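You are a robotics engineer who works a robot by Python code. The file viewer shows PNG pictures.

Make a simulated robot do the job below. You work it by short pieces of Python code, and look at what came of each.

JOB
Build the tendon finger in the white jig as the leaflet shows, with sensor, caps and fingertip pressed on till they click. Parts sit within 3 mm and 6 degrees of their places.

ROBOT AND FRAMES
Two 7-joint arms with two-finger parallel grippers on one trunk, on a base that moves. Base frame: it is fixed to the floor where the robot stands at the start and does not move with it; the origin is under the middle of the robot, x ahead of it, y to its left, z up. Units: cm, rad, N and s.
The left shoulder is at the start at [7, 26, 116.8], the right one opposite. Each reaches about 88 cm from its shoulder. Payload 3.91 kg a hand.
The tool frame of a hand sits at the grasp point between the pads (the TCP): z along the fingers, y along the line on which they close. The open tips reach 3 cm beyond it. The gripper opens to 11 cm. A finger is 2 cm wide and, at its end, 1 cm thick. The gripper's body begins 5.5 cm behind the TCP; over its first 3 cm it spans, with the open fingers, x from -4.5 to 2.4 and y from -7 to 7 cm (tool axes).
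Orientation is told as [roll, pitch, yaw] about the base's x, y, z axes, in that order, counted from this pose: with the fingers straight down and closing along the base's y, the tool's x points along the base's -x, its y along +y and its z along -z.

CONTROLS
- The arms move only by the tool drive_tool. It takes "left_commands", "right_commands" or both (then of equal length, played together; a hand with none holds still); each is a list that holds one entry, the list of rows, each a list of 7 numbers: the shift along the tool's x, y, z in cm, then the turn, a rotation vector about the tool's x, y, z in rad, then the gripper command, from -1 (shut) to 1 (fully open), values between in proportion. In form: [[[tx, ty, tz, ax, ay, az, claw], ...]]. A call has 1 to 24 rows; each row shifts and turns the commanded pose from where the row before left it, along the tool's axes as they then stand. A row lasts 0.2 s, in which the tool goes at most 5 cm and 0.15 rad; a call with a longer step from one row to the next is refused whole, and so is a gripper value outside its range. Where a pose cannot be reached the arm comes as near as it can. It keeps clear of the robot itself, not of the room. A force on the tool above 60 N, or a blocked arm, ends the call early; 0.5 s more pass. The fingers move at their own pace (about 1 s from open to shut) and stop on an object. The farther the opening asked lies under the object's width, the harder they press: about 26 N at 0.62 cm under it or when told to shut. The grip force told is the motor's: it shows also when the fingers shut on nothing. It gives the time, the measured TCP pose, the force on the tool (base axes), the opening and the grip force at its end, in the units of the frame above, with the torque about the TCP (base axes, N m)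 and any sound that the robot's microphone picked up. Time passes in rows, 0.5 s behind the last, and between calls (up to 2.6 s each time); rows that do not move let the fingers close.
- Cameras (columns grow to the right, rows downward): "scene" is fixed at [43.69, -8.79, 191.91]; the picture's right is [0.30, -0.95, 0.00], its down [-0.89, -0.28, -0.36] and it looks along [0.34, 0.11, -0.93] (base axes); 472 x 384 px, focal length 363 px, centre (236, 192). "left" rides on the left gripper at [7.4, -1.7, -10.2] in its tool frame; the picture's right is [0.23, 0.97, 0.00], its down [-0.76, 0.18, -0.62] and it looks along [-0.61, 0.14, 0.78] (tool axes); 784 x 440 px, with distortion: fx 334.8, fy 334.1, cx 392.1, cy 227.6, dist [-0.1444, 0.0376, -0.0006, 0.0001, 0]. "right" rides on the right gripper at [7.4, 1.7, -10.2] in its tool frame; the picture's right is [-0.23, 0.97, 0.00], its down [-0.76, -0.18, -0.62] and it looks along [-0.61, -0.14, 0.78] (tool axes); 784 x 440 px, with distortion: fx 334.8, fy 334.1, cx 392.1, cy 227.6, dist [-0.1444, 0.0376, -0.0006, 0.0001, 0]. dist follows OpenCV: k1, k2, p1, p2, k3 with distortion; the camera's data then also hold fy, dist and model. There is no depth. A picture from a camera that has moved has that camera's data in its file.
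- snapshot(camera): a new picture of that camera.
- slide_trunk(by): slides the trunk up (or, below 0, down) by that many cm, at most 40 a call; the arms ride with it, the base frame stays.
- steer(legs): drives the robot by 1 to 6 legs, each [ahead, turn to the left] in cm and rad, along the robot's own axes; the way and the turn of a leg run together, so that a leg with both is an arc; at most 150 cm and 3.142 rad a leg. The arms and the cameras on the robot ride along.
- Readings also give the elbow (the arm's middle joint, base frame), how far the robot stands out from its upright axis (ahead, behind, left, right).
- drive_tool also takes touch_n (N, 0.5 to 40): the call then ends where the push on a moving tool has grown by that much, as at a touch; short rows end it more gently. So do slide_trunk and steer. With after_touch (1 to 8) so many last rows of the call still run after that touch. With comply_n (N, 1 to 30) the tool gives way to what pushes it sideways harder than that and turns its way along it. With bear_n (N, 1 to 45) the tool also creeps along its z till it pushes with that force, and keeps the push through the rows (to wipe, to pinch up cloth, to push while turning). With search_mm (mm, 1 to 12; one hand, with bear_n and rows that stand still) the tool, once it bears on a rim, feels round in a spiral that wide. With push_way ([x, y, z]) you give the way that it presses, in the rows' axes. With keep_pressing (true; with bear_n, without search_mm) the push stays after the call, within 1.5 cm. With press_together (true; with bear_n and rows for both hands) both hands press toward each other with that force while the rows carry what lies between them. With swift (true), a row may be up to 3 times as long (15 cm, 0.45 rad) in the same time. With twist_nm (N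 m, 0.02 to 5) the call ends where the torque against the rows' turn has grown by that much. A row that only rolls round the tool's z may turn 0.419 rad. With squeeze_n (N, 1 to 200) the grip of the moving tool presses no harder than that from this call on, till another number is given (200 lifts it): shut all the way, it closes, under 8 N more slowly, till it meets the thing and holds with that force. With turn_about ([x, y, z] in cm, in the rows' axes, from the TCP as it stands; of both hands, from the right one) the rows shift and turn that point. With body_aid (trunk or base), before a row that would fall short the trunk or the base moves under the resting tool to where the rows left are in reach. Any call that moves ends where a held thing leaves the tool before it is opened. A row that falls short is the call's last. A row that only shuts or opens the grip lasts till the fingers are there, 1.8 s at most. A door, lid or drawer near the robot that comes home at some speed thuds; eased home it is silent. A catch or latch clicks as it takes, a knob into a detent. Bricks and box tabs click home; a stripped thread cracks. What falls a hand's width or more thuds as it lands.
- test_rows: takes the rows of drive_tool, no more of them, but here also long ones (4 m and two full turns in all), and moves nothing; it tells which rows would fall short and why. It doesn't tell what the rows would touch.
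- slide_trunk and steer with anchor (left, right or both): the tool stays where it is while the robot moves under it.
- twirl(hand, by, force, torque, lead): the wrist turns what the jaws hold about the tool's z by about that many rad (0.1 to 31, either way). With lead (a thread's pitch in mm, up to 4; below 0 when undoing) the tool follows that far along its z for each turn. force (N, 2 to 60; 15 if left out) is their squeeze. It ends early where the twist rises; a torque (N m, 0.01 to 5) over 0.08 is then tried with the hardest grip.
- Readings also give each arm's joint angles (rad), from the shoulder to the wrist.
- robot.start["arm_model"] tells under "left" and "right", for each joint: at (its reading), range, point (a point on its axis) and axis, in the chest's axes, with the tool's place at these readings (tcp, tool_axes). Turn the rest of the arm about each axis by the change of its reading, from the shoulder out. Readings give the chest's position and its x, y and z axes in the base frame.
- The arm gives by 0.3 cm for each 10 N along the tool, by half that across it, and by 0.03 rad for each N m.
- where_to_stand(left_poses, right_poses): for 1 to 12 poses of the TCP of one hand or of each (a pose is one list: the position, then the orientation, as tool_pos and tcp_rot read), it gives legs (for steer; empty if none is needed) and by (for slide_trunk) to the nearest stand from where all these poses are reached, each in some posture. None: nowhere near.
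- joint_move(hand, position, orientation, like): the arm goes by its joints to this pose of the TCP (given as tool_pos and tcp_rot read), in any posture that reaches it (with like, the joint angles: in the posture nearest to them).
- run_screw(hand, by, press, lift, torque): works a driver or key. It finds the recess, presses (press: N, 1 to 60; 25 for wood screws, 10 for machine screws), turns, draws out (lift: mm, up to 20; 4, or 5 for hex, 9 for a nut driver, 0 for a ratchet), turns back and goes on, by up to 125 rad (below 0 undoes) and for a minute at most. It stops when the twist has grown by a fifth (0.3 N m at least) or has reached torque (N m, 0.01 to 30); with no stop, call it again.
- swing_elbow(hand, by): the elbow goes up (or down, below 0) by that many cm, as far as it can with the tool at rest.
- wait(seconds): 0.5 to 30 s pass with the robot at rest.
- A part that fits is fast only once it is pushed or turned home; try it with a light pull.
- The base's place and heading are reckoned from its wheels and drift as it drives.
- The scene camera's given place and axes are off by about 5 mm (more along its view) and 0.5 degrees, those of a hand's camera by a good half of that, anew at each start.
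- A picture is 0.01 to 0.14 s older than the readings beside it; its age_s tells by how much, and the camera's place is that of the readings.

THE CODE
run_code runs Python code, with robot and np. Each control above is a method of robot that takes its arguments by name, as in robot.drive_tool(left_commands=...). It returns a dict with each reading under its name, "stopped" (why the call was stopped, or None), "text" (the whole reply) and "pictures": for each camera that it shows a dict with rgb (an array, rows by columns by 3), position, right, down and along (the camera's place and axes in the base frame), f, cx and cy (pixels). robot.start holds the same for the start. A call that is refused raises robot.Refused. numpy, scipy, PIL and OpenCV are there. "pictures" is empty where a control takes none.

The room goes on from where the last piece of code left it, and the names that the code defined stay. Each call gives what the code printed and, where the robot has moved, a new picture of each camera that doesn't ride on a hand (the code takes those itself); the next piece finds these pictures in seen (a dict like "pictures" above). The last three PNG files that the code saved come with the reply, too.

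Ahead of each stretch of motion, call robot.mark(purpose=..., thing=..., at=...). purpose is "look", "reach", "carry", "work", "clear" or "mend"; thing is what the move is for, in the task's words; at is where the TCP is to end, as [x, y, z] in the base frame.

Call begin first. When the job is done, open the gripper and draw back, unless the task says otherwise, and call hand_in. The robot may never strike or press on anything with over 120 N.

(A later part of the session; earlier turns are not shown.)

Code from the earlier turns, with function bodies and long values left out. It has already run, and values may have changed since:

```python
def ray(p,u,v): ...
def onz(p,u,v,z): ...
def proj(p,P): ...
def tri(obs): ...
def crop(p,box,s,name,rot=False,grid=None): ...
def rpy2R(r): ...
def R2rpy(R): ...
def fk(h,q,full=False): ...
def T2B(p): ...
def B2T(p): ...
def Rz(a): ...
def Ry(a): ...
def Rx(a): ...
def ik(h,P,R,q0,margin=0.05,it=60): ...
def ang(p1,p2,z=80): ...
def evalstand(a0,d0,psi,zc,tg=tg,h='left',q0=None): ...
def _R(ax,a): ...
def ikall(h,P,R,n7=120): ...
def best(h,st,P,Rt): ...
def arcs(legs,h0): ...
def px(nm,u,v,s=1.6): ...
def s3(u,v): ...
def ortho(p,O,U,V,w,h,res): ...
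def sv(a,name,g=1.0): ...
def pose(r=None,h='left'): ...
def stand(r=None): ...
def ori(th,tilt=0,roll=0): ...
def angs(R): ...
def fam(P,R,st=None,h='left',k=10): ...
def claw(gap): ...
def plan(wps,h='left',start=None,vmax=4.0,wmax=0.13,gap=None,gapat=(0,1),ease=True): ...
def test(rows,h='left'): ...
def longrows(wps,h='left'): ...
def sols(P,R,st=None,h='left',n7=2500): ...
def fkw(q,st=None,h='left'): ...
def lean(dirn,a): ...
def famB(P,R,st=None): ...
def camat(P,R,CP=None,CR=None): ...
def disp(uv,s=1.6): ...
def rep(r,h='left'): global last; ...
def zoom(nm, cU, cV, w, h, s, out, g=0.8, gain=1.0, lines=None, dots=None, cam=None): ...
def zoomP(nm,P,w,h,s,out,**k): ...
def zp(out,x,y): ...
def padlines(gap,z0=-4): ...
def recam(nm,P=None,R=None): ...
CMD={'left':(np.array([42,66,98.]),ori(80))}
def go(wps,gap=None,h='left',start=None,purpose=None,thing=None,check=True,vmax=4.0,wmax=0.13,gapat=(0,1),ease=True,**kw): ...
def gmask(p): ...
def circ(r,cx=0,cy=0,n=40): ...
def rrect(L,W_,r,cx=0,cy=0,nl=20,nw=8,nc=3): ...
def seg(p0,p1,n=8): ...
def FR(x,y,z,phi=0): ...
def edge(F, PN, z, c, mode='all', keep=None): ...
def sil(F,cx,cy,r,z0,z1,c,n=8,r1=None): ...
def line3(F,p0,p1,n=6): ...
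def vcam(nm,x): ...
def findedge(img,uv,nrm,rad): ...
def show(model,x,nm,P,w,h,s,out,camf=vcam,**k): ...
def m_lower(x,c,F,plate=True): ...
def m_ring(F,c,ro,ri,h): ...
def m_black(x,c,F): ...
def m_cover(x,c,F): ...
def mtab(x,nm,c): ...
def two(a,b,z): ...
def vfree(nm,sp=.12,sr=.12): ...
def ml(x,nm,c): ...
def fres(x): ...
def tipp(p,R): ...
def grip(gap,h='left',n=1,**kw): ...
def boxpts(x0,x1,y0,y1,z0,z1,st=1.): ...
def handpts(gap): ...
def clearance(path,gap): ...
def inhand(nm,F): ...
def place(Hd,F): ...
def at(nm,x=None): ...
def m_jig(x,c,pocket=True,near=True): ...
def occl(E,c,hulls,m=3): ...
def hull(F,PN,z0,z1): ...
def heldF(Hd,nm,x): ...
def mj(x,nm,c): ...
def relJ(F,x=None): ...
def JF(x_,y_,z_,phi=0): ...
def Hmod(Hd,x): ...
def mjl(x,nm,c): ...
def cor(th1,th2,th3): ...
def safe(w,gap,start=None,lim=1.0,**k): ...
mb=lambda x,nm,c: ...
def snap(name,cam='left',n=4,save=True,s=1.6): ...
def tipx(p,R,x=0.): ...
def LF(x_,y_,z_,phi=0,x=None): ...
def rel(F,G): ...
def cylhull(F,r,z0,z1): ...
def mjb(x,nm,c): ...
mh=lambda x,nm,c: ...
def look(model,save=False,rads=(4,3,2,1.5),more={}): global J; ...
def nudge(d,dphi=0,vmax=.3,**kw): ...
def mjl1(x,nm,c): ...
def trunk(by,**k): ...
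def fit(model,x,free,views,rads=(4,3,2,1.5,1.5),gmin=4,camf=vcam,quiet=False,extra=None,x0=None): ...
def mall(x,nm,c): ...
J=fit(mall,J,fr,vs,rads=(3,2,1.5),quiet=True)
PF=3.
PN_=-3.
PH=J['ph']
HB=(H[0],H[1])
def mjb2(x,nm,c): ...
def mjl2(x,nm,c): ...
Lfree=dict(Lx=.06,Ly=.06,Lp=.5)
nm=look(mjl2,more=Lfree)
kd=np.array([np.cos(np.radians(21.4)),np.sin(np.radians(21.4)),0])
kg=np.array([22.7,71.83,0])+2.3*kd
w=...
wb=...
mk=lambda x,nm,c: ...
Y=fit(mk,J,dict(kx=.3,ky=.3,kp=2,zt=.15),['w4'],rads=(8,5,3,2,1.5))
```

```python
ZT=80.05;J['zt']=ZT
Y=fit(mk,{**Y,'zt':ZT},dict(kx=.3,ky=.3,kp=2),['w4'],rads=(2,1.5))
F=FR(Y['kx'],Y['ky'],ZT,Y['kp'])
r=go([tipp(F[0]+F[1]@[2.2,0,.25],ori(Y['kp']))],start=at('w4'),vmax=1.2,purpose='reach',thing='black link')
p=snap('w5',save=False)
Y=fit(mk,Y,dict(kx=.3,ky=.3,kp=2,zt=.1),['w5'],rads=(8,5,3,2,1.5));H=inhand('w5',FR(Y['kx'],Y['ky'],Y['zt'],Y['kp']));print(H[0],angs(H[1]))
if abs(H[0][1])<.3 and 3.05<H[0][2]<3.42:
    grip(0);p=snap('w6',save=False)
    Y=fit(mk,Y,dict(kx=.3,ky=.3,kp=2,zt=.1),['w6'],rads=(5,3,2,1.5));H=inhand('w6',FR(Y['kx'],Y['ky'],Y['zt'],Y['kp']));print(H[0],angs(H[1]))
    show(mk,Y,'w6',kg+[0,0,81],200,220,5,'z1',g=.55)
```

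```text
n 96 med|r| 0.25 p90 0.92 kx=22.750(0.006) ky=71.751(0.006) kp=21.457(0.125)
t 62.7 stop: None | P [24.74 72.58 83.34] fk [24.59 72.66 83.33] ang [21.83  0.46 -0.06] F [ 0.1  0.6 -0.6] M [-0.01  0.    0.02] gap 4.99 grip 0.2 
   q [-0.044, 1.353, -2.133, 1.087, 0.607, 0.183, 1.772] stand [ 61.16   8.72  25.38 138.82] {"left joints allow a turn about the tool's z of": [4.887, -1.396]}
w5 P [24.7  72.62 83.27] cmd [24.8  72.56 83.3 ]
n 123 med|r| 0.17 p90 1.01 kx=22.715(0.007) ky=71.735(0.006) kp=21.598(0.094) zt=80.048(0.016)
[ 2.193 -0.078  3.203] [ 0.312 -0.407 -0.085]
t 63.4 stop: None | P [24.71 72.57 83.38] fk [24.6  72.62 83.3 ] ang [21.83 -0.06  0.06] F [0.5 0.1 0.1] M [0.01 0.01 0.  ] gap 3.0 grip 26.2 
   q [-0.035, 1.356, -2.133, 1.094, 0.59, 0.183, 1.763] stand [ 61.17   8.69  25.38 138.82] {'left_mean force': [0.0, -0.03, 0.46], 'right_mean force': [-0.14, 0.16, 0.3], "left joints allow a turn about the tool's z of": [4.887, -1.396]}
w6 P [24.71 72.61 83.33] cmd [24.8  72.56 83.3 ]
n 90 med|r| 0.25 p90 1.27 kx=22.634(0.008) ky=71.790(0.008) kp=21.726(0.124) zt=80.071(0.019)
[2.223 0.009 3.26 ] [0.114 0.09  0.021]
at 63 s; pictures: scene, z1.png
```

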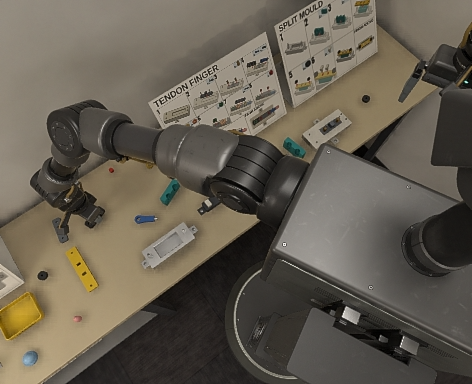

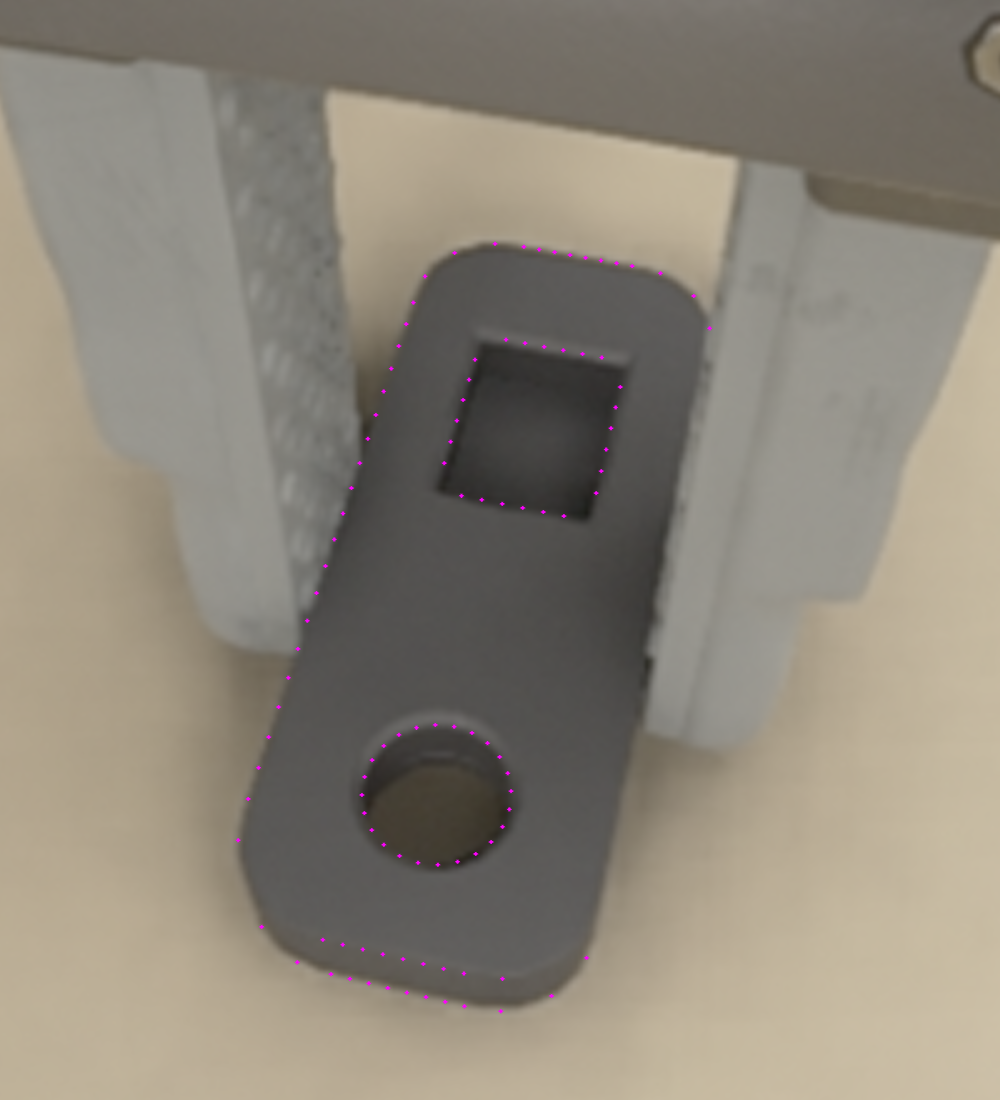

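```python
HK=H
P6,R6=at('w6')
w=[(P6+[.3,-.2,3],ori(17)),((33,67.5,90.5),ori(-8)),((55,59,92),ori(-65)),((75,55,92),ori(-118)),((94,51.6,91.8),ori(-166)),place(HK,LF(PN_-.2,0,PH+1.8,-179.5)),place(HK,LF(PN_,0,PH+.7,-180))]
safe(w,3,(P6,R6),vmax=4.8,wmax=.145);assert 'every' in test(longrows(w+[place(HK,LF(PN_,0,.3,-180))]))['text']
r=go(w,start=(P6,R6),vmax=4.8,wmax=.145,purpose='carry',thing='black link')
def khull(F): return hull(F,rrect(J['kL'],J['kW'],J['kr'],J['ko'],nl=1,nw=1),0,J['kh'])
def mjk(x,nm,c): return occl(mjl2(x,nm,c),c,[khull(heldF(HK,nm,x))])
nm=look(mjk,save=True,rads=(6,4,3,2,1.5))
mhk=lambda x,nm,c:m_black(x,c,heldF(Hmod(HK,x),nm,x))
Y=fit(mhk,J,dict(h0=.1,h1=.1,h5=1),[nm],rads=(3,2,1.5))
print(rel(heldF(HK,nm,J),LF(PN_,0,PH)),rel(heldF(Hmod(HK,Y),nm,J),LF(PN_,0,PH)))
show(lambda x,nm,c:mjk(x,nm,c)+mhk(x,nm,c),Y,nm,(102.5,51,84),260,260,4.5,'z1',g=.8);
```

```text
27 {'leaf': 6.5, 'leaf2': 13.4, 'leaf3': 16.6, 'wall': 6.6, 'table': 1.9}
8 every row is in reach
t 68.7 stop: None | P [93.68 51.64 91.82] fk [93.82 51.63 91.94] ang [-165.77    0.11    0.29] F [ 0.9 -0.7 -0.8] M [0.04 0.01 0.02] gap 3.0 grip 25.6 
   q [1.183, 0.595, -1.682, 1.63, -1.251, -0.333, -0.768] stand [ 61.44   8.67  25.38 138.91] {"left joints allow a turn about the tool's z of": [2.443, -3.84]}
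t 70.0 stop: None | P [101.46  50.75  89.87] fk [101.65  50.78  90.16] ang [179.62  -0.11   0.11] F [-0.1 -0.2  1.1] M [ 0.    0.   -0.03] gap 3.0 grip 26.6 
   q [1.215, 0.389, -1.731, 1.262, -1.183, -0.223, -1.164] stand [ 61.38   8.68  25.38 138.91] {"left joints allow a turn about the tool's z of": [2.269, -4.363]}
v24 P [101.5   50.79  90.  ] cmd [101.46  51.01  89.78]
n 125 med|r| 0.14 p90 0.54 v24_0=-0.003(0.013) v24_1=0.001(0.013) v24_2=0.002(0.016) v24_3=0.105(0.084) v24_4=0.201(0.093) v24_5=0.029(0.055)
n 89 med|r| 0.22 p90 1.41 h0=-0.004(0.005) h1=-0.013(0.006) h5=-0.122(0.127)
(array([ 0.026, -0.225,  0.919]), array([ -0.05,  -0.2 , 179.79])) (array([ 0.022, -0.212,  0.919]), array([ -0.05,  -0.2 , 179.91]))
at 70 s; pictures: scene, v24.png, z1.png
```

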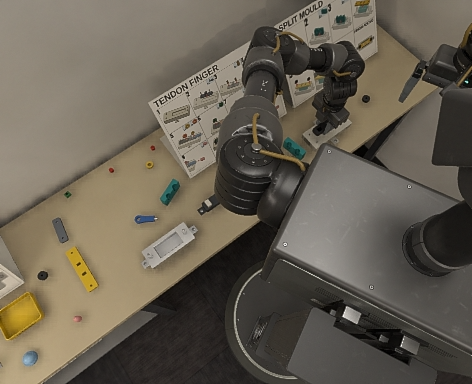

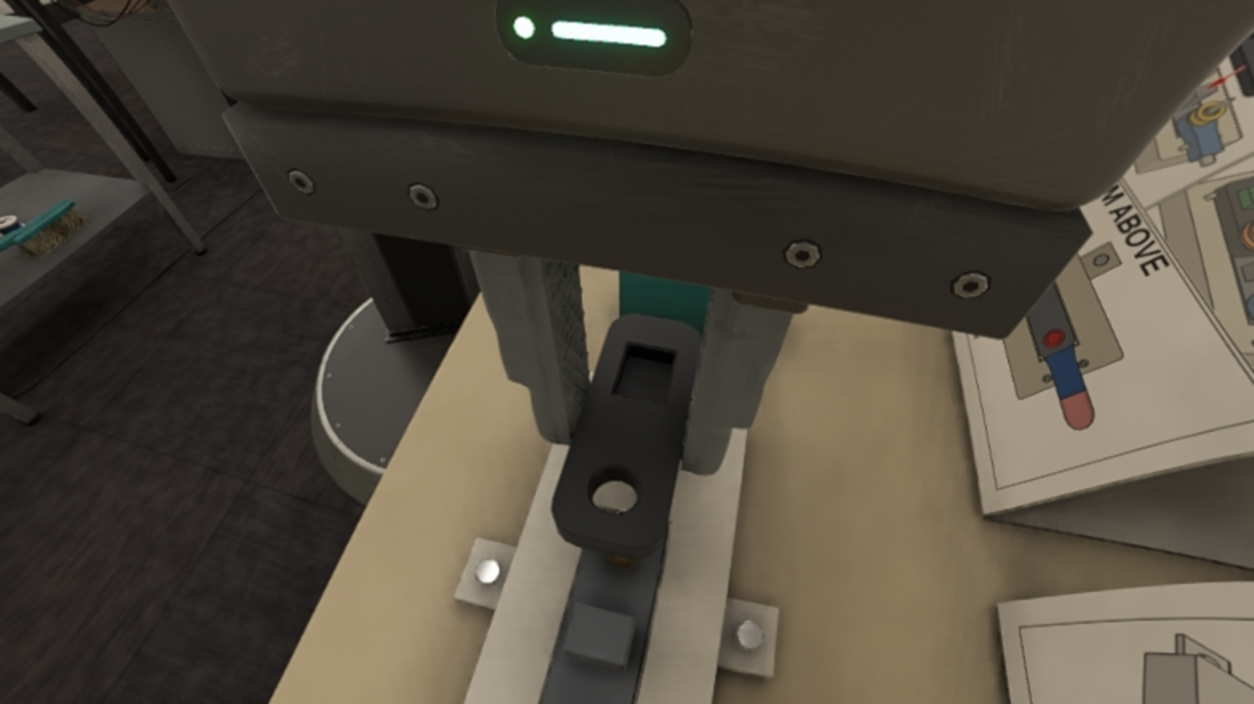

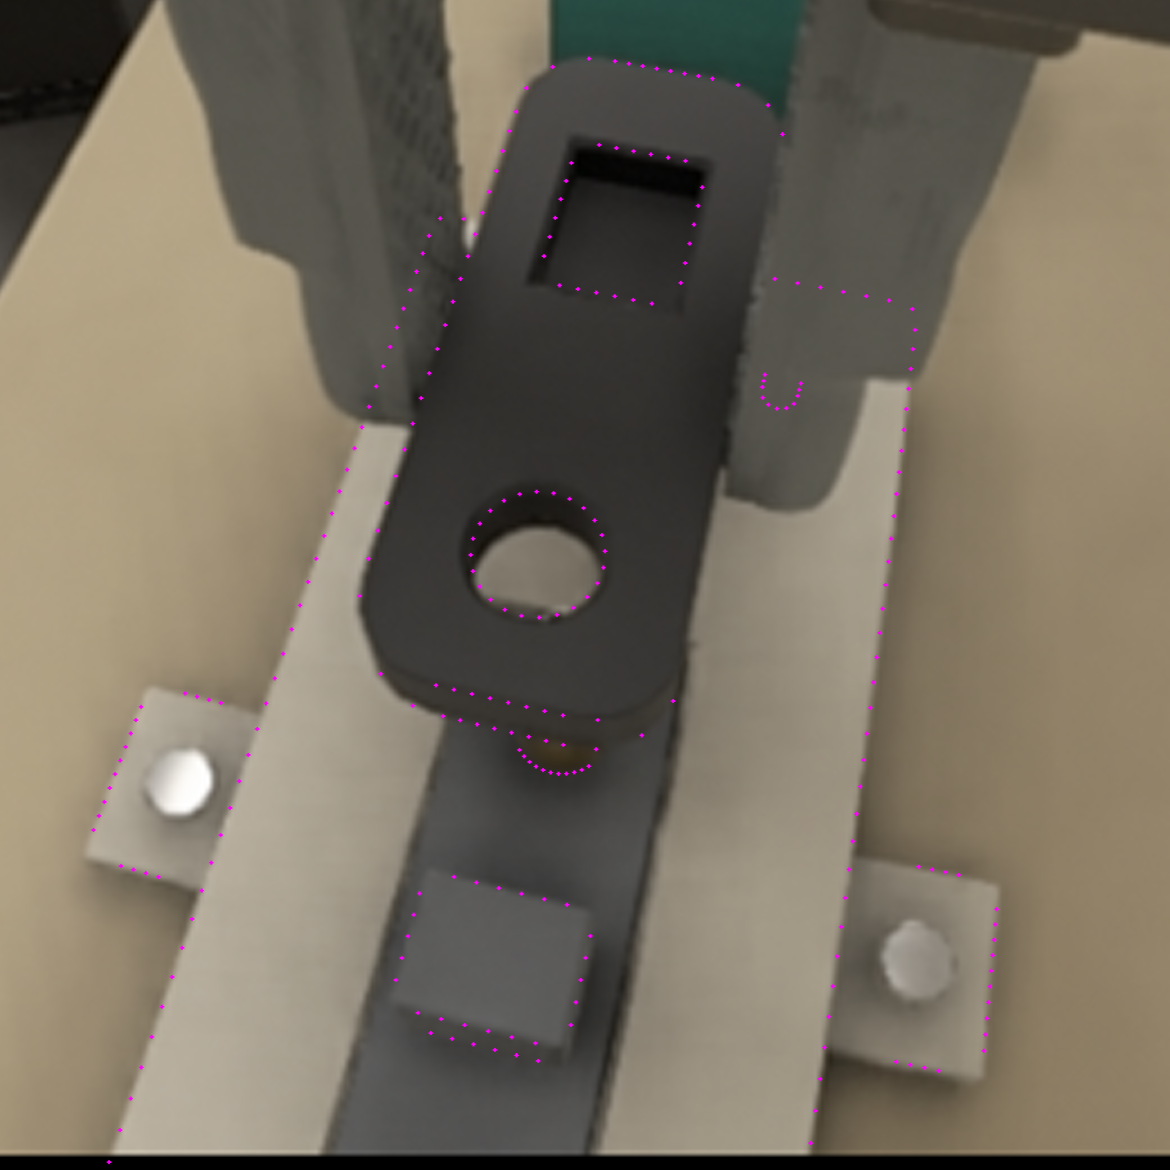

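```python
nudge([(0,.13,-.6),(0,.13,-2.15)],vmax=.6,purpose='carry',thing='black link')
nm=look(mjk);print(rel(heldF(HK,nm,J),LF(PN_,0,2.2)),rel(heldF(HK,nm,J),JF(-3,0,0)))
show(lambda x,nm,c:mjl2(x,nm,c),J,nm,(103.5,51,84),160,160,6,'z1',g=.7);
```

```text
t 71.5 stop: None | P [101.36  50.7   87.92] fk [101.35  50.69  87.94] ang [179.62  -0.11   0.11] F [-0.3  0.3  0.7] M [0.02 0.   0.  ] gap 3.0 grip 25.9 
   q [1.182, 0.37, -1.747, 1.203, -1.14, -0.223, -1.204] stand [ 61.19   8.6   25.38 138.85] {"left joints allow a turn about the tool's z of": [2.269, -4.363]}
v25 P [101.36  50.72  87.88] cmd [101.46  51.14  87.63]
n 110 med|r| 0.13 p90 0.50 v25_0=0.014(0.010) v25_1=0.101(0.010) v25_2=-0.014(0.013) v25_3=0.134(0.078) v25_4=0.228(0.089) v25_5=0.033(0.054)
(array([-0.097, -0.191,  0.439]), array([ -0.02,  -0.22, 179.87])) (array([-0.085, -0.207,  2.279]), array([ -0.02,  -0.22, 179.88]))
at 72 s; pictures: scene, z1.png
```

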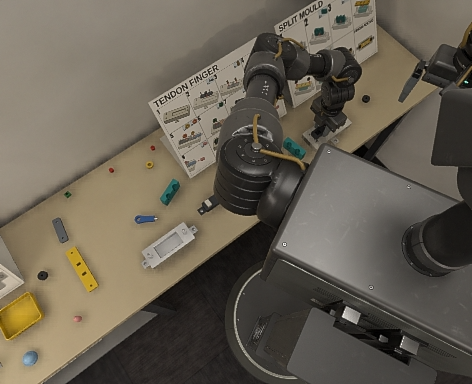

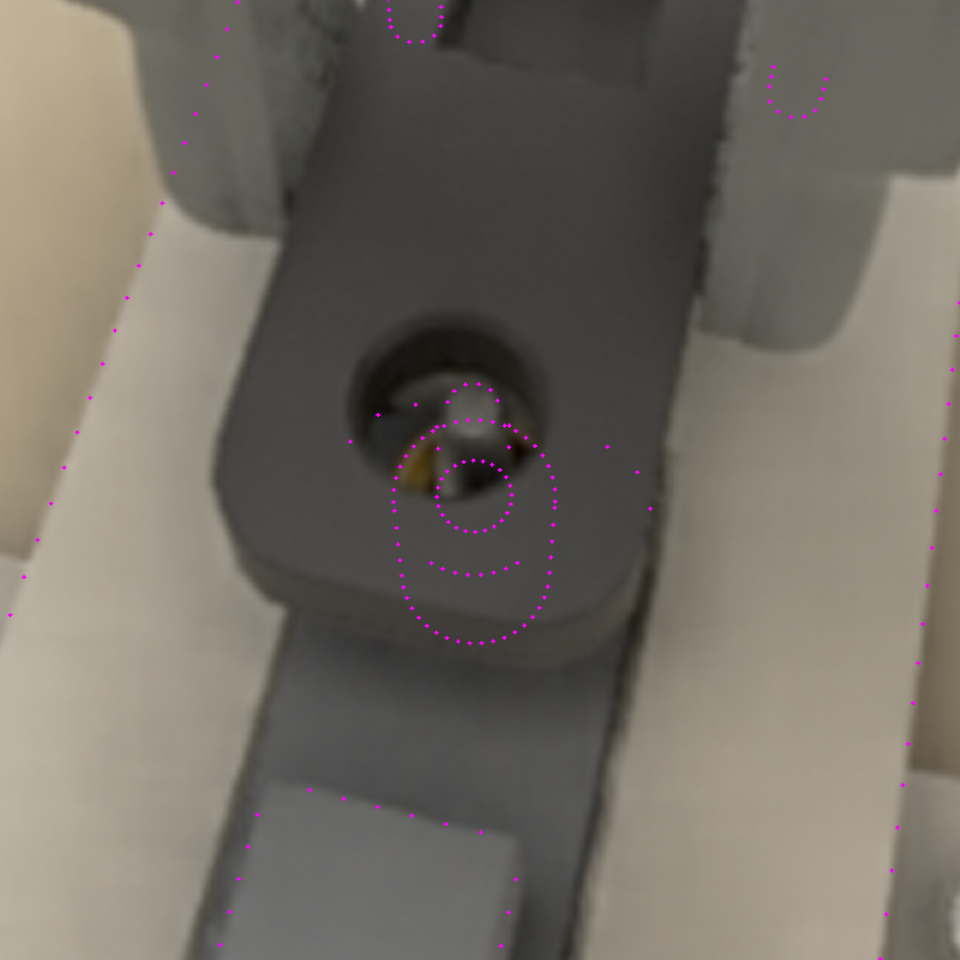

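```python
nudge([(.08,.18,-.3)],vmax=.2,purpose='carry',thing='black link')
nm=look(mjk);o,a_=rel(heldF(HK,nm,J),LF(PN_,0,2.2));print(o,a_)
if np.hypot(*o[:2])<.13:
    c=-.7*o[:2]
    nudge([(*c,-.15),(*c,-.6),(*c,-o[2]-2.0)],vmax=.3,touch_n=5,purpose='carry',thing='black link')
    nm=look(mjk);print(rel(heldF(HK,nm,J),LF(PN_,0,.5)),rel(heldF(HK,nm,J),JF(-3,0,0)))
zoomP(nm,(101.5,51,83),240,240,4.5,'z1',g=.7);
```

```text
t 72.4 stop: None | P [101.23  51.11  87.51] fk [101.26  50.89  87.63] ang [179.62  -0.11   0.11] F [-0.4  0.7 -0.2] M [-0.    0.02  0.02] gap 3.0 grip 26.0 
   q [1.178, 0.37, -1.751, 1.194, -1.134, -0.222, -1.213] stand [ 61.2    8.6   25.38 138.85] {"left joints allow a turn about the tool's z of": [2.094, -4.538]}
v26 P [101.28  51.04  87.58] cmd [101.54  51.32  87.33]
n 117 med|r| 0.13 p90 0.50 v26_0=0.069(0.009) v26_1=-0.022(0.009) v26_2=0.042(0.013) v26_3=0.068(0.076) v26_4=0.235(0.086) v26_5=0.055(0.053)
[-0.119  0.003  0.199] [  0.01  -0.23 179.84]
t 75.0 stop: stopped in row 10 (left hand): the force on the tool changed by as much as was asked; the commanded pose now lies on the row's line, as far along as the tool got | P [101.27  50.93  85.59] fk [101.31  50.94  85.63] ang [179.74  -0.     0.17] F [ 0.1 -1.  -0.4] M [-0.03  0.03  0.04] gap 3.0 grip 26.4 
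   q [1.148, 0.346, -1.765, 1.122, -1.093, -0.211, -1.257] stand [ 61.18   8.58  25.38 138.84] {"left joints allow a turn about the tool's z of": [2.094, -6.283], 'stopped in row 10 (left hand)': "the force on the tool changed by as much as was asked; the commanded pose now lies on the row's line, as far along as the tool got"}
v27 P [101.34  51.03  85.6 ] cmd [101.27  50.93  85.59]
n 119 med|r| 0.16 p90 0.89 v27_0=0.091(0.007) v27_1=0.065(0.007) v27_2=0.084(0.010) v27_3=0.156(0.068) v27_4=0.232(0.073) v27_5=-0.018(0.052)
(array([-0.038,  0.075, -0.046]), array([  0.07,  -0.27, 179.87])) (array([-0.025,  0.058,  0.094]), array([  0.07,  -0.27, 179.88]))
at 75 s; pictures: scene, z1.png
```

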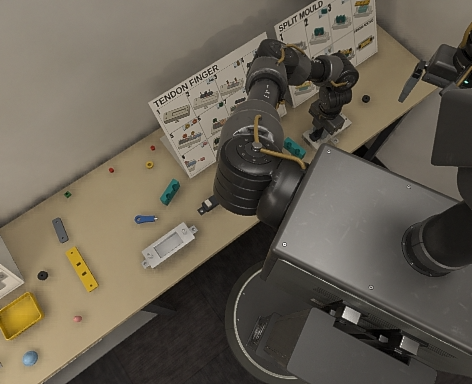

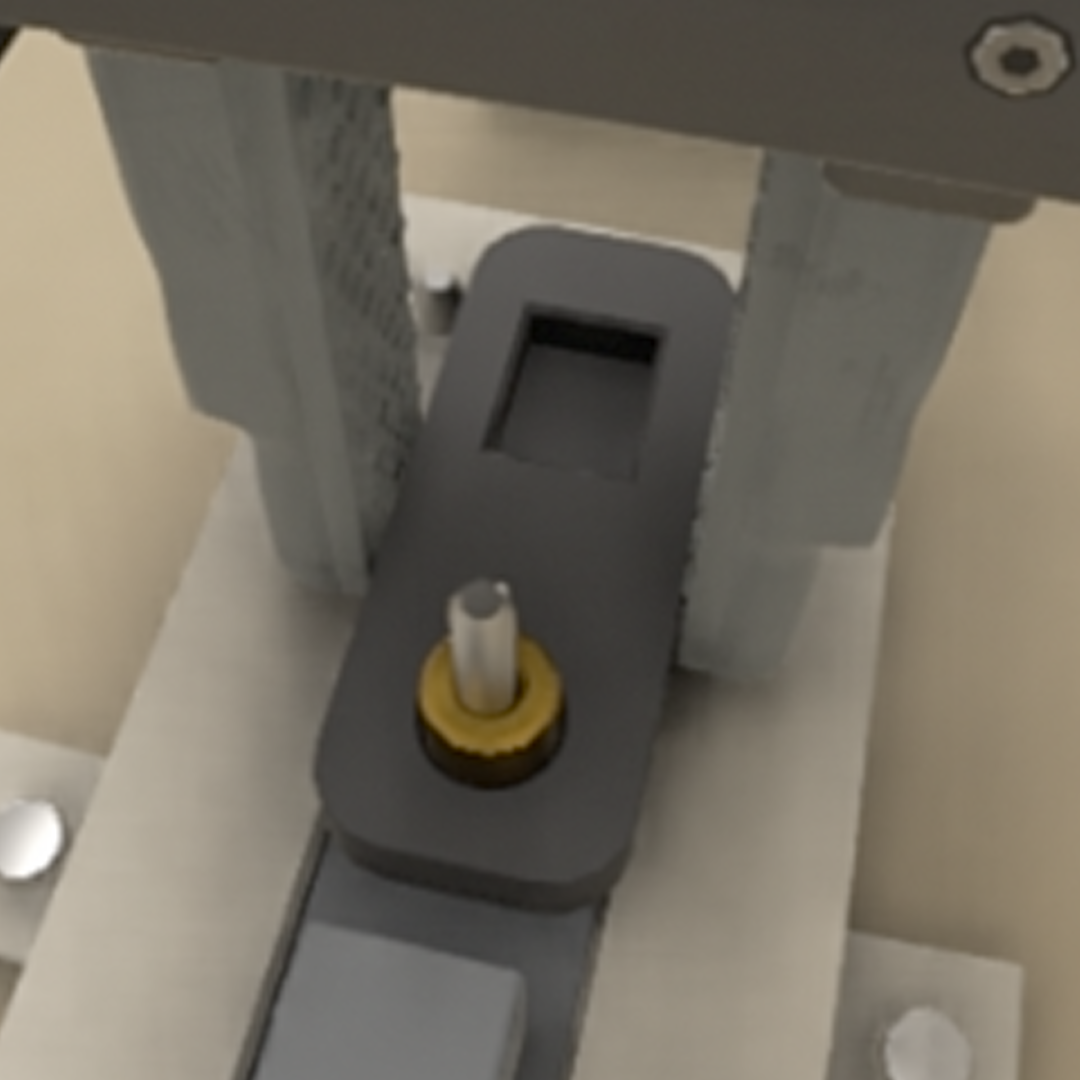

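```python
robot.mark(purpose='clear',thing='black link',at=T2B(CMD['left'][0]).round(1).tolist())
grip(4.2)
def KF(x): return LF(PN_+x['Kx'],x['Ky'],x['lh']+x['Kz'],180+x['Kp'],x=x)
def mjk2(x,nm,c):
    F=KF(x);b=LF(PN_,0,x['lh'],x=x)
    return occl(mjl2(x,nm,c),c,[khull(F)],1)+occl(m_black(x,c,F),c,[cylhull(b,.6,.9,1.7),cylhull(b,.25,1.7,3.4)],1)+m_ring(b,c,x['bro'],x['bri'],x['buh'])[:1]+[sil(b,0,0,.25,1.9,3.1,c)]
J.update(Kx=0,Ky=0,Kz=-.03,Kp=0)
nm=look(mjk2,more={**Lfree,'Kx':.02,'Ky':.02,'Kz':.05,'Kp':1})
A_,B_,_,ph_,L_=two(px('v1',497,608),px('v1',574,680),ZT+.9);print(A_,B_,ph_,L_)
ug=A_+4.4*(B_-A_)/L_
P6,R6=at(nm)
w=[(P6+[0,0,3.5],ori(-180)),((94,52,91.5),ori(-166)),((75,55,92),ori(-120)),((56,58,92.3),ori(-72)),((ug[0],ug[1],92.3),ori(ph_))]
safe(w,4.2,(P6,R6),vmax=4.8,wmax=.145)
r=go(w,start=(P6,R6),vmax=4.8,wmax=.145,purpose='reach',thing='blue link')
snap('w7',save=False)
robot.mark(purpose='reach',thing='blue link',at=T2B([ug[0],ug[1],86.3]).round(1).tolist())
trunk(-6)
snap('w8');zoomP('w8',(A_+B_)/2,180,200,5.5,'z1',g=.7);zoomP('w4',(A_+B_)/2,110,80,10,'z2',g=.7);
```

```text
t 75.8 stop: None | P [101.27  50.94  85.57] fk [101.33  50.97  85.64] ang [179.74  -0.11   0.11] F [ 0.   0.3 -0.2] M [ 0.01 -0.01  0.02] gap 4.14 grip 0.0 
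   q [1.148, 0.346, -1.765, 1.122, -1.093, -0.213, -1.257] stand [ 61.19   8.58  25.38 138.85] {'left_mean force': [-0.09, 0.11, 0.38], 'right_mean force': [-0.17, -0.27, 0.32], "left joints allow a turn about the tool's z of": [2.094, -6.283]}
picture not still 19
v28 P [101.36  51.04  85.59] cmd [101.27  50.93  85.59]
n 265 med|r| 0.18 p90 0.98 v28_0=0.047(0.011) v28_1=0.072(0.007) v28_2=0.067(0.009) v28_3=0.022(0.077) v28_4=0.069(0.083) v28_5=-0.008(0.048) Lx=-0.024(0.010) Ly=0.039(0.008) Lp=-0.330(0.142) Kx=-0.037(0.009) Ky=0.006(0.009) Kz=-0.069(0.020) Kp=0.233(0.192)
[35.711 63.421 80.95 ] [39.81  60.516 80.95 ] -35.326318161015195 5.024587909701181
21 {'leaf': 7.0, 'leaf2': 11.5, 'leaf3': 32.2, 'wall': 18.6, 'table': 4.1}
t 80.5 stop: None | P [39.51 61.   92.1 ] fk [39.6  60.9  92.22] ang [-35.35  -0.     0.  ] F [0.2 0.1 0.9] M [ 0.01 -0.03  0.04] gap 4.14 grip 0.1 
   q [0.426, 1.735, -2.087, 2.054, 0.091, -0.333, 0.398] stand [ 61.18   8.61  25.38 138.81] {"left joints allow a turn about the tool's z of": [3.316, -2.618]}
w7 P [39.6  60.93 92.12] cmd [39.3  60.88 92.3 ]
t 81.8 stop: None | P [39.6  60.85 86.15] fk [39.56 60.88 86.22] ang [-35.35  -0.     0.11] F [-0.1 -0.1  0. ] M [-0.   -0.01  0.03] gap 4.14 grip 0.0 
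   q [0.478, 1.738, -2.128, 2.054, 0.077, -0.333, 0.394] stand [ 61.14   8.68  25.38 132.86] {}
picture not still 18
w8 P [39.6  60.89 86.18] cmd [39.3  60.88 86.3 ]
at 82 s; pictures: scene, w8.png, z1.png, z2.png
```

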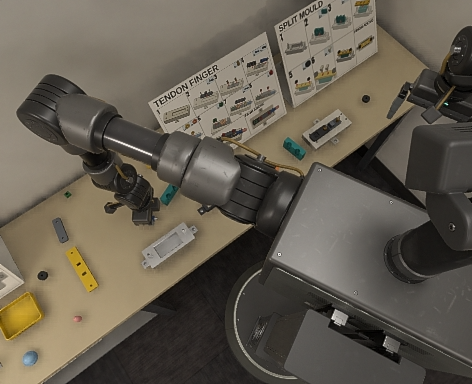

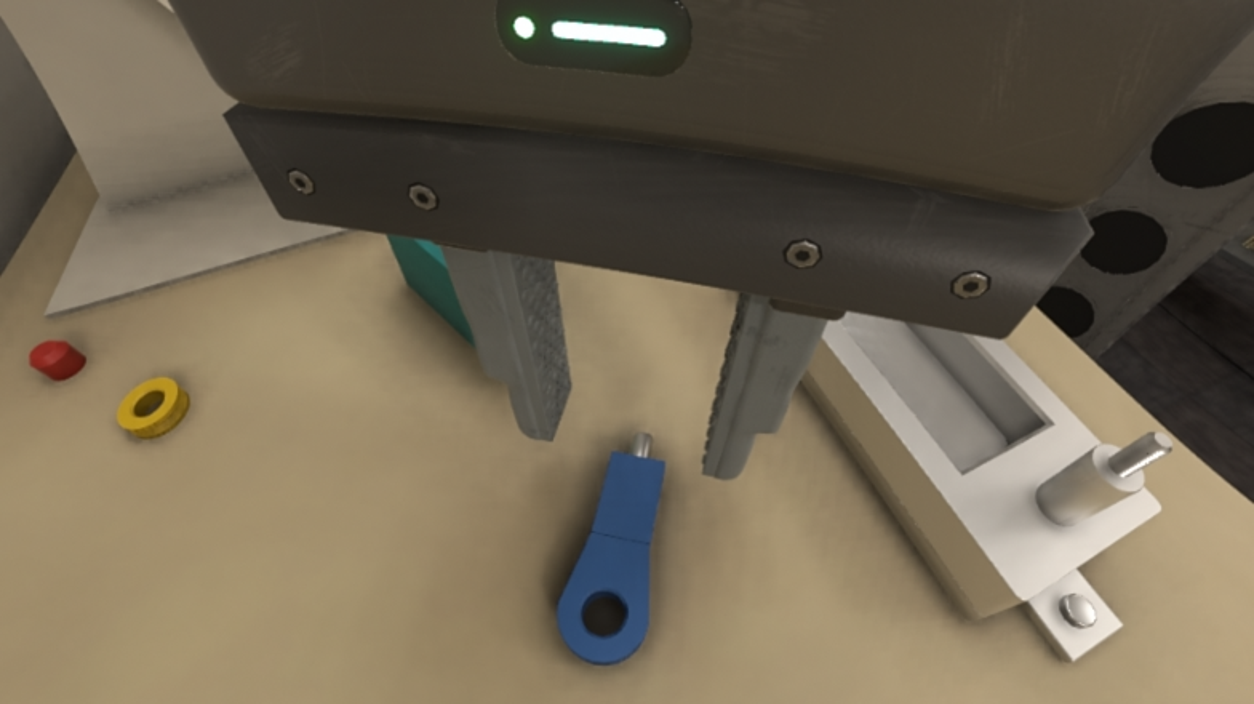

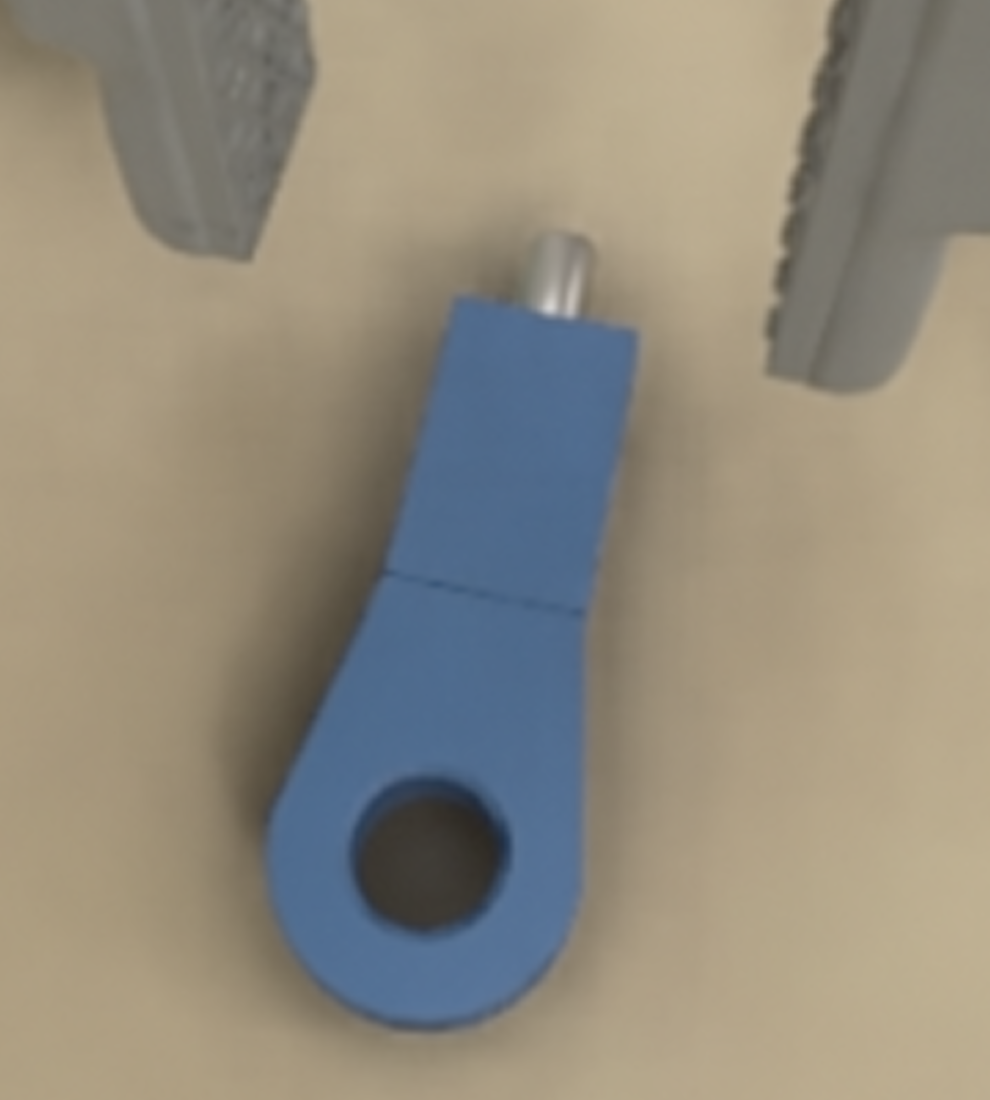

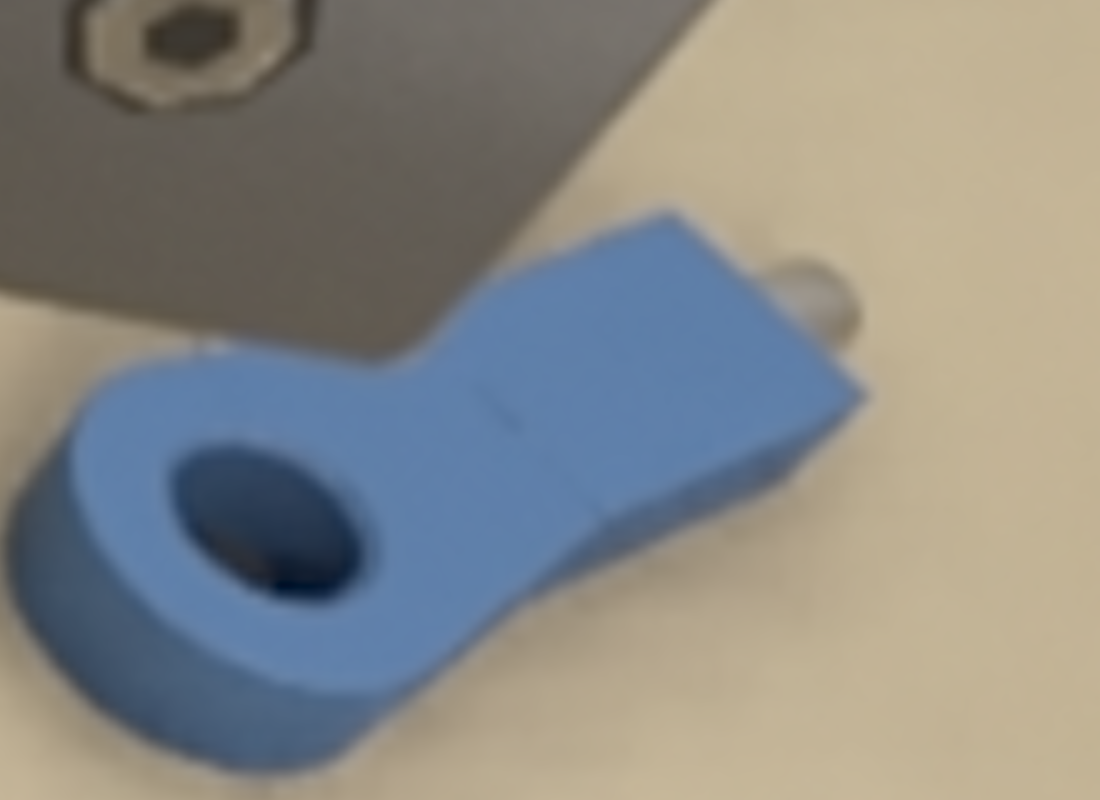

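```python
def m_blue(x,c,F,peg=True):
    R_,w,x1,x2,h=x['uR'],x['uW']/2,x['ux1'],x['uL'],x['uh'];D=np.hypot(x1,w);a=np.arctan2(w,x1)+np.arccos(R_/D)
    t=np.linspace(a,2*np.pi-a,26);N=np.c_[np.cos(t),np.sin(t)];T=R_*N[0]
    parts=[(R_*N,N),seg((T[0],-T[1]),(x1,-w)),seg((x1,-w),(x2-.1,-w),12),seg((x2,-w+.1),(x2,w-.1)),seg((x2-.1,w),(x1,w),12),seg((x1,w),T)]
    o=(np.vstack([p_[0] for p_ in parts]),np.vstack([p_[1] for p_ in parts]))
    E=[edge(F,o,h,c,'wide'),edge(F,o,0,c,'front'),edge(F,circ(x['uhr'],n=24),h-.04,c)]
    if peg:
        G=(F[0]+F[1]@[x2,0,h/2],F[1]@Ry(90));E+=occl([sil(G,0,0,x['upr'],.2,x['upL']-.15,c,n=6),edge(G,circ(x['upr']-.06,n=20),x['upL'],c,'front' if (c['position']-G[0])@G[1][:,2]<0 else 'all')],c,[hull(F,rrect(2,2*w,0,x2-1,nl=1,nw=1,nc=1),0,h)],1)
    return E
mu=lambda x,nm,c:m_blue(x,c,FR(x['ux'],x['uy'],x['zt'],x['up']))
J.update(uR=1.3,uW=1.8,ux1=2.2,uL=5.0,uh=.9,uhr=.65,upr=.35,upL=1.1,ux=35.7,uy=63.42,up=-35.3)
fr={k:.15 for k in 'uR uW ux1 uL uh uhr upr upL ux uy'.split()};fr.update(up=2);[fr.update(vfree(n_,.08,.1)) for n_ in('v1','w4','w7','w8')]
J=fit(mu,J,fr,['v1','w4','w7','w8'],rads=(6,4,3,2,1.5))
show(mu,J,'w8',(A_+B_)/2,130,180,5.5,'z1',g=.7);show(mu,J,'w4',(A_+B_)/2,110,80,8,'z2',g=.7);
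F=FR(J['ux'],J['uy'],ZT,J['up']);Ru=ori(J['up'],6);gU=tipp(F[0]+F[1]@[4.4,0,.3],Ru)
HU=(gU[1].T@(F[0]-gU[0]),gU[1].T@F[1])
w=[(gU[0]+[0,0,4],Ru),((47,60.5,91.5),lean(110,5)@ori(-28)),((58,60.5,92),lean(88,6)@ori(-20)),((72,58.5,92),lean(60,4)@ori(-12)),((95,53,92),ori(-3,4)),place(HU,LF(PF-.3,0,PH+2.2)),place(HU,LF(PF,0,PH+.7))]
test(longrows([gU]+w+[place(HU,LF(PF,0,.2))]));
```

```text
n 427 med|r| 0.14 p90 0.66 uR=1.272(0.004) uW=1.774(0.010) ux1=2.162(0.047) uL=4.944(0.013) uh=0.923(0.015) uhr=0.617(0.004) upr=0.244(0.007) upL=1.053(0.011) ux=35.593(0.041) uy=63.455(0.040) up=-34.367(0.081) v1_0=-0.005(0.049) v1_1=0.009(0.046) v1_2=0.169(0.060) v1_3=-0.006(0.095) v1_4=0.034(0.094) v1_5=0.002(0.087) w4_0=0.059(0.052) w4_1=-0.050(0.044) w4_2=-0.029(0.050) w4_3=0.018(0.094) w4_4=0.039(0.089) w4_5=0.039(0.084) w7_0=-0.014(0.043) w7_1=0.022(0.042) w7_2=-0.092(0.050) w7_3=0.008(0.097) w7_4=0.017(0.097) w7_5=-0.038(0.084) w8_0=-0.010(0.042) w8_1=0.009(0.041) w8_2=-0.050(0.038) w8_3=0.007(0.098) w8_4=0.022(0.097) w8_5=-0.009(0.081)
9 every row is in reach
at 82 s; pictures: scene, z1.png, z2.png
```

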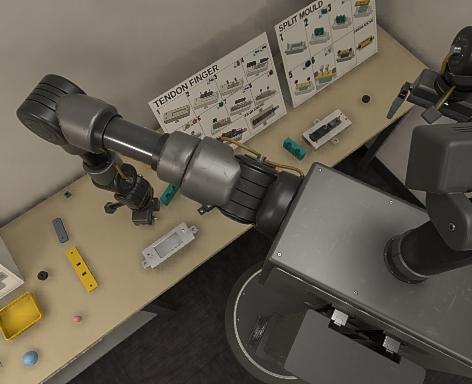

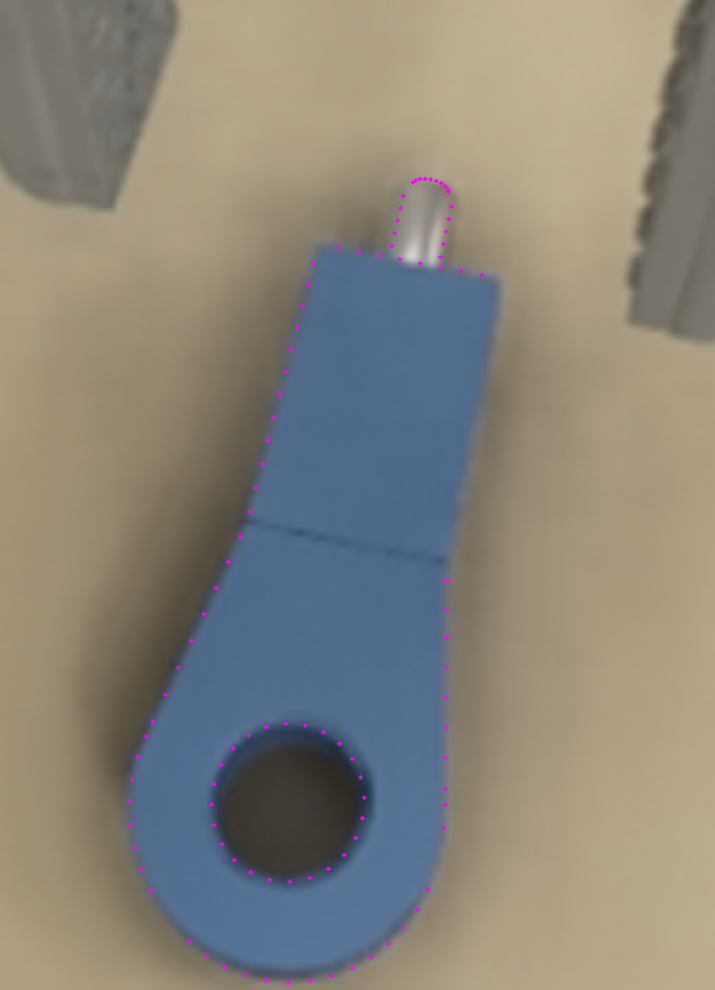

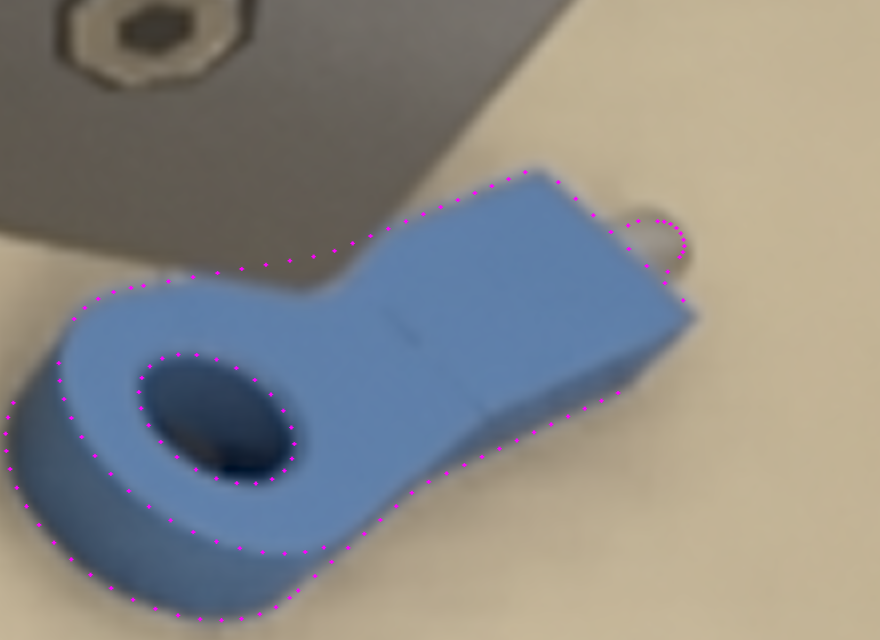

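```python
J.update(uR=1.29,uW=1.79,ux1=2.2,uL=4.99,uh=.9,upr=.33,uhr=.63)
r=go([gU],start=at('w8',J),gap=3.4,vmax=1.2,wmax=.05,purpose='reach',thing='blue link')
p=snap('w9',save=False)
fu=dict(ux=.3,uy=.3,up=2,zt=.1)
Y=fit(mu,J,fu,['w9'],rads=(8,5,3,2,1.5));H=inhand('w9',FR(Y['ux'],Y['uy'],Y['zt'],Y['up']));g_=H[1].T@(np.array([0,0,3])-H[0]);print(g_,angs(H[1]))
if abs(g_[1])<.3 and 0.12<g_[2]<.5 and 4.3<g_[0]<4.7:
    grip(0);p=snap('w10',save=False)
    Y=fit(mu,Y,fu,['w10'],rads=(5,3,2,1.5));H=inhand('w10',FR(Y['ux'],Y['uy'],Y['zt'],Y['up']));print(H[1].T@(np.array([0,0,3])-H[0]),angs(H[1]))
    show(mu,Y,'w10',(A_+B_)/2,200,220,5,'z1',g=.65)
```

```text
t 83.2 stop: None | P [38.92 61.28 83.52] fk [39.09 61.39 83.57] ang [-34.26   6.07  -0.11] F [-0.4  0.8 -0.1] M [0.04 0.01 0.04] gap 3.56 grip 0.1 
   q [0.449, 1.655, -2.204, 1.909, 0.232, -0.162, 0.419] stand [ 61.31   8.73  25.38 132.94] {"left joints allow a turn about the tool's z of": [3.316, -2.618]}
w9 P [39.01 61.35 83.49] cmd [38.97 61.15 83.33]
n 120 med|r| 0.23 p90 0.79 ux=35.684(0.007) uy=63.477(0.004) up=-34.478(0.093) zt=80.046(0.017)
[4.264 0.127 0.462] [ 0.233 -6.006 -0.04 ]
at 83 s; pictures: scene
```

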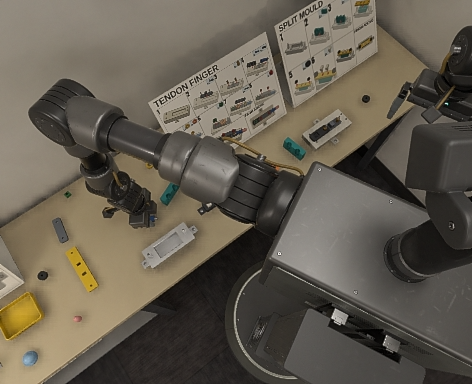

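```python
nudge([Rz(Y['up'])@np.array([.17,-.08,-.16])],purpose='reach',thing='blue link')
grip(0);p=snap('w10',save=False)
Y=fit(mu,Y,fu,['w10'],rads=(5,3,2,1.5));H=inhand('w10',FR(Y['ux'],Y['uy'],Y['zt'],Y['up']));print(H[1].T@(np.array([0,0,3])-H[0]),angs(H[1]))
show(mu,Y,'w10',(A_+B_)/2,200,220,5,'z1',g=.65);
```

```text
t 83.9 stop: None | P [38.97 60.95 83.26] fk [39.13 61.11 83.42] ang [-34.26   5.96  -0.11] F [ 0.3  0.3 -0.4] M [0.   0.   0.02] gap 3.56 grip 0.0 
   q [0.445, 1.648, -2.208, 1.913, 0.241, -0.173, 0.419] stand [ 61.31   8.73  25.38 132.94] {"left joints allow a turn about the tool's z of": [3.316, -2.618]}
t 84.6 stop: None | P [38.97 60.96 83.24] fk [39.12 61.05 83.35] ang [-34.26   5.96  -0.11] F [ 0.2 -0.1 -0.8] M [ 0.03 -0.    0.01] gap 1.71 grip 26.4 
   q [0.445, 1.646, -2.208, 1.911, 0.239, -0.171, 0.421] stand [ 61.3    8.71  25.38 132.94] {'left_mean force': [-0.23, 0.03, 0.16], 'right_mean force': [-0.14, 0.07, -0.32], "left joints allow a turn about the tool's z of": [3.316, -2.618]}
w10 P [39.09 61.   83.31] cmd [39.06 60.99 83.17]
n 99 med|r| 0.23 p90 0.63 ux=35.677(0.008) uy=63.400(0.004) up=-34.775(0.118) zt=80.043(0.019)
[ 4.48  -0.02   0.281] [ 0.536 -5.941  0.026]
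at 85 s; pictures: scene, z1.png
```

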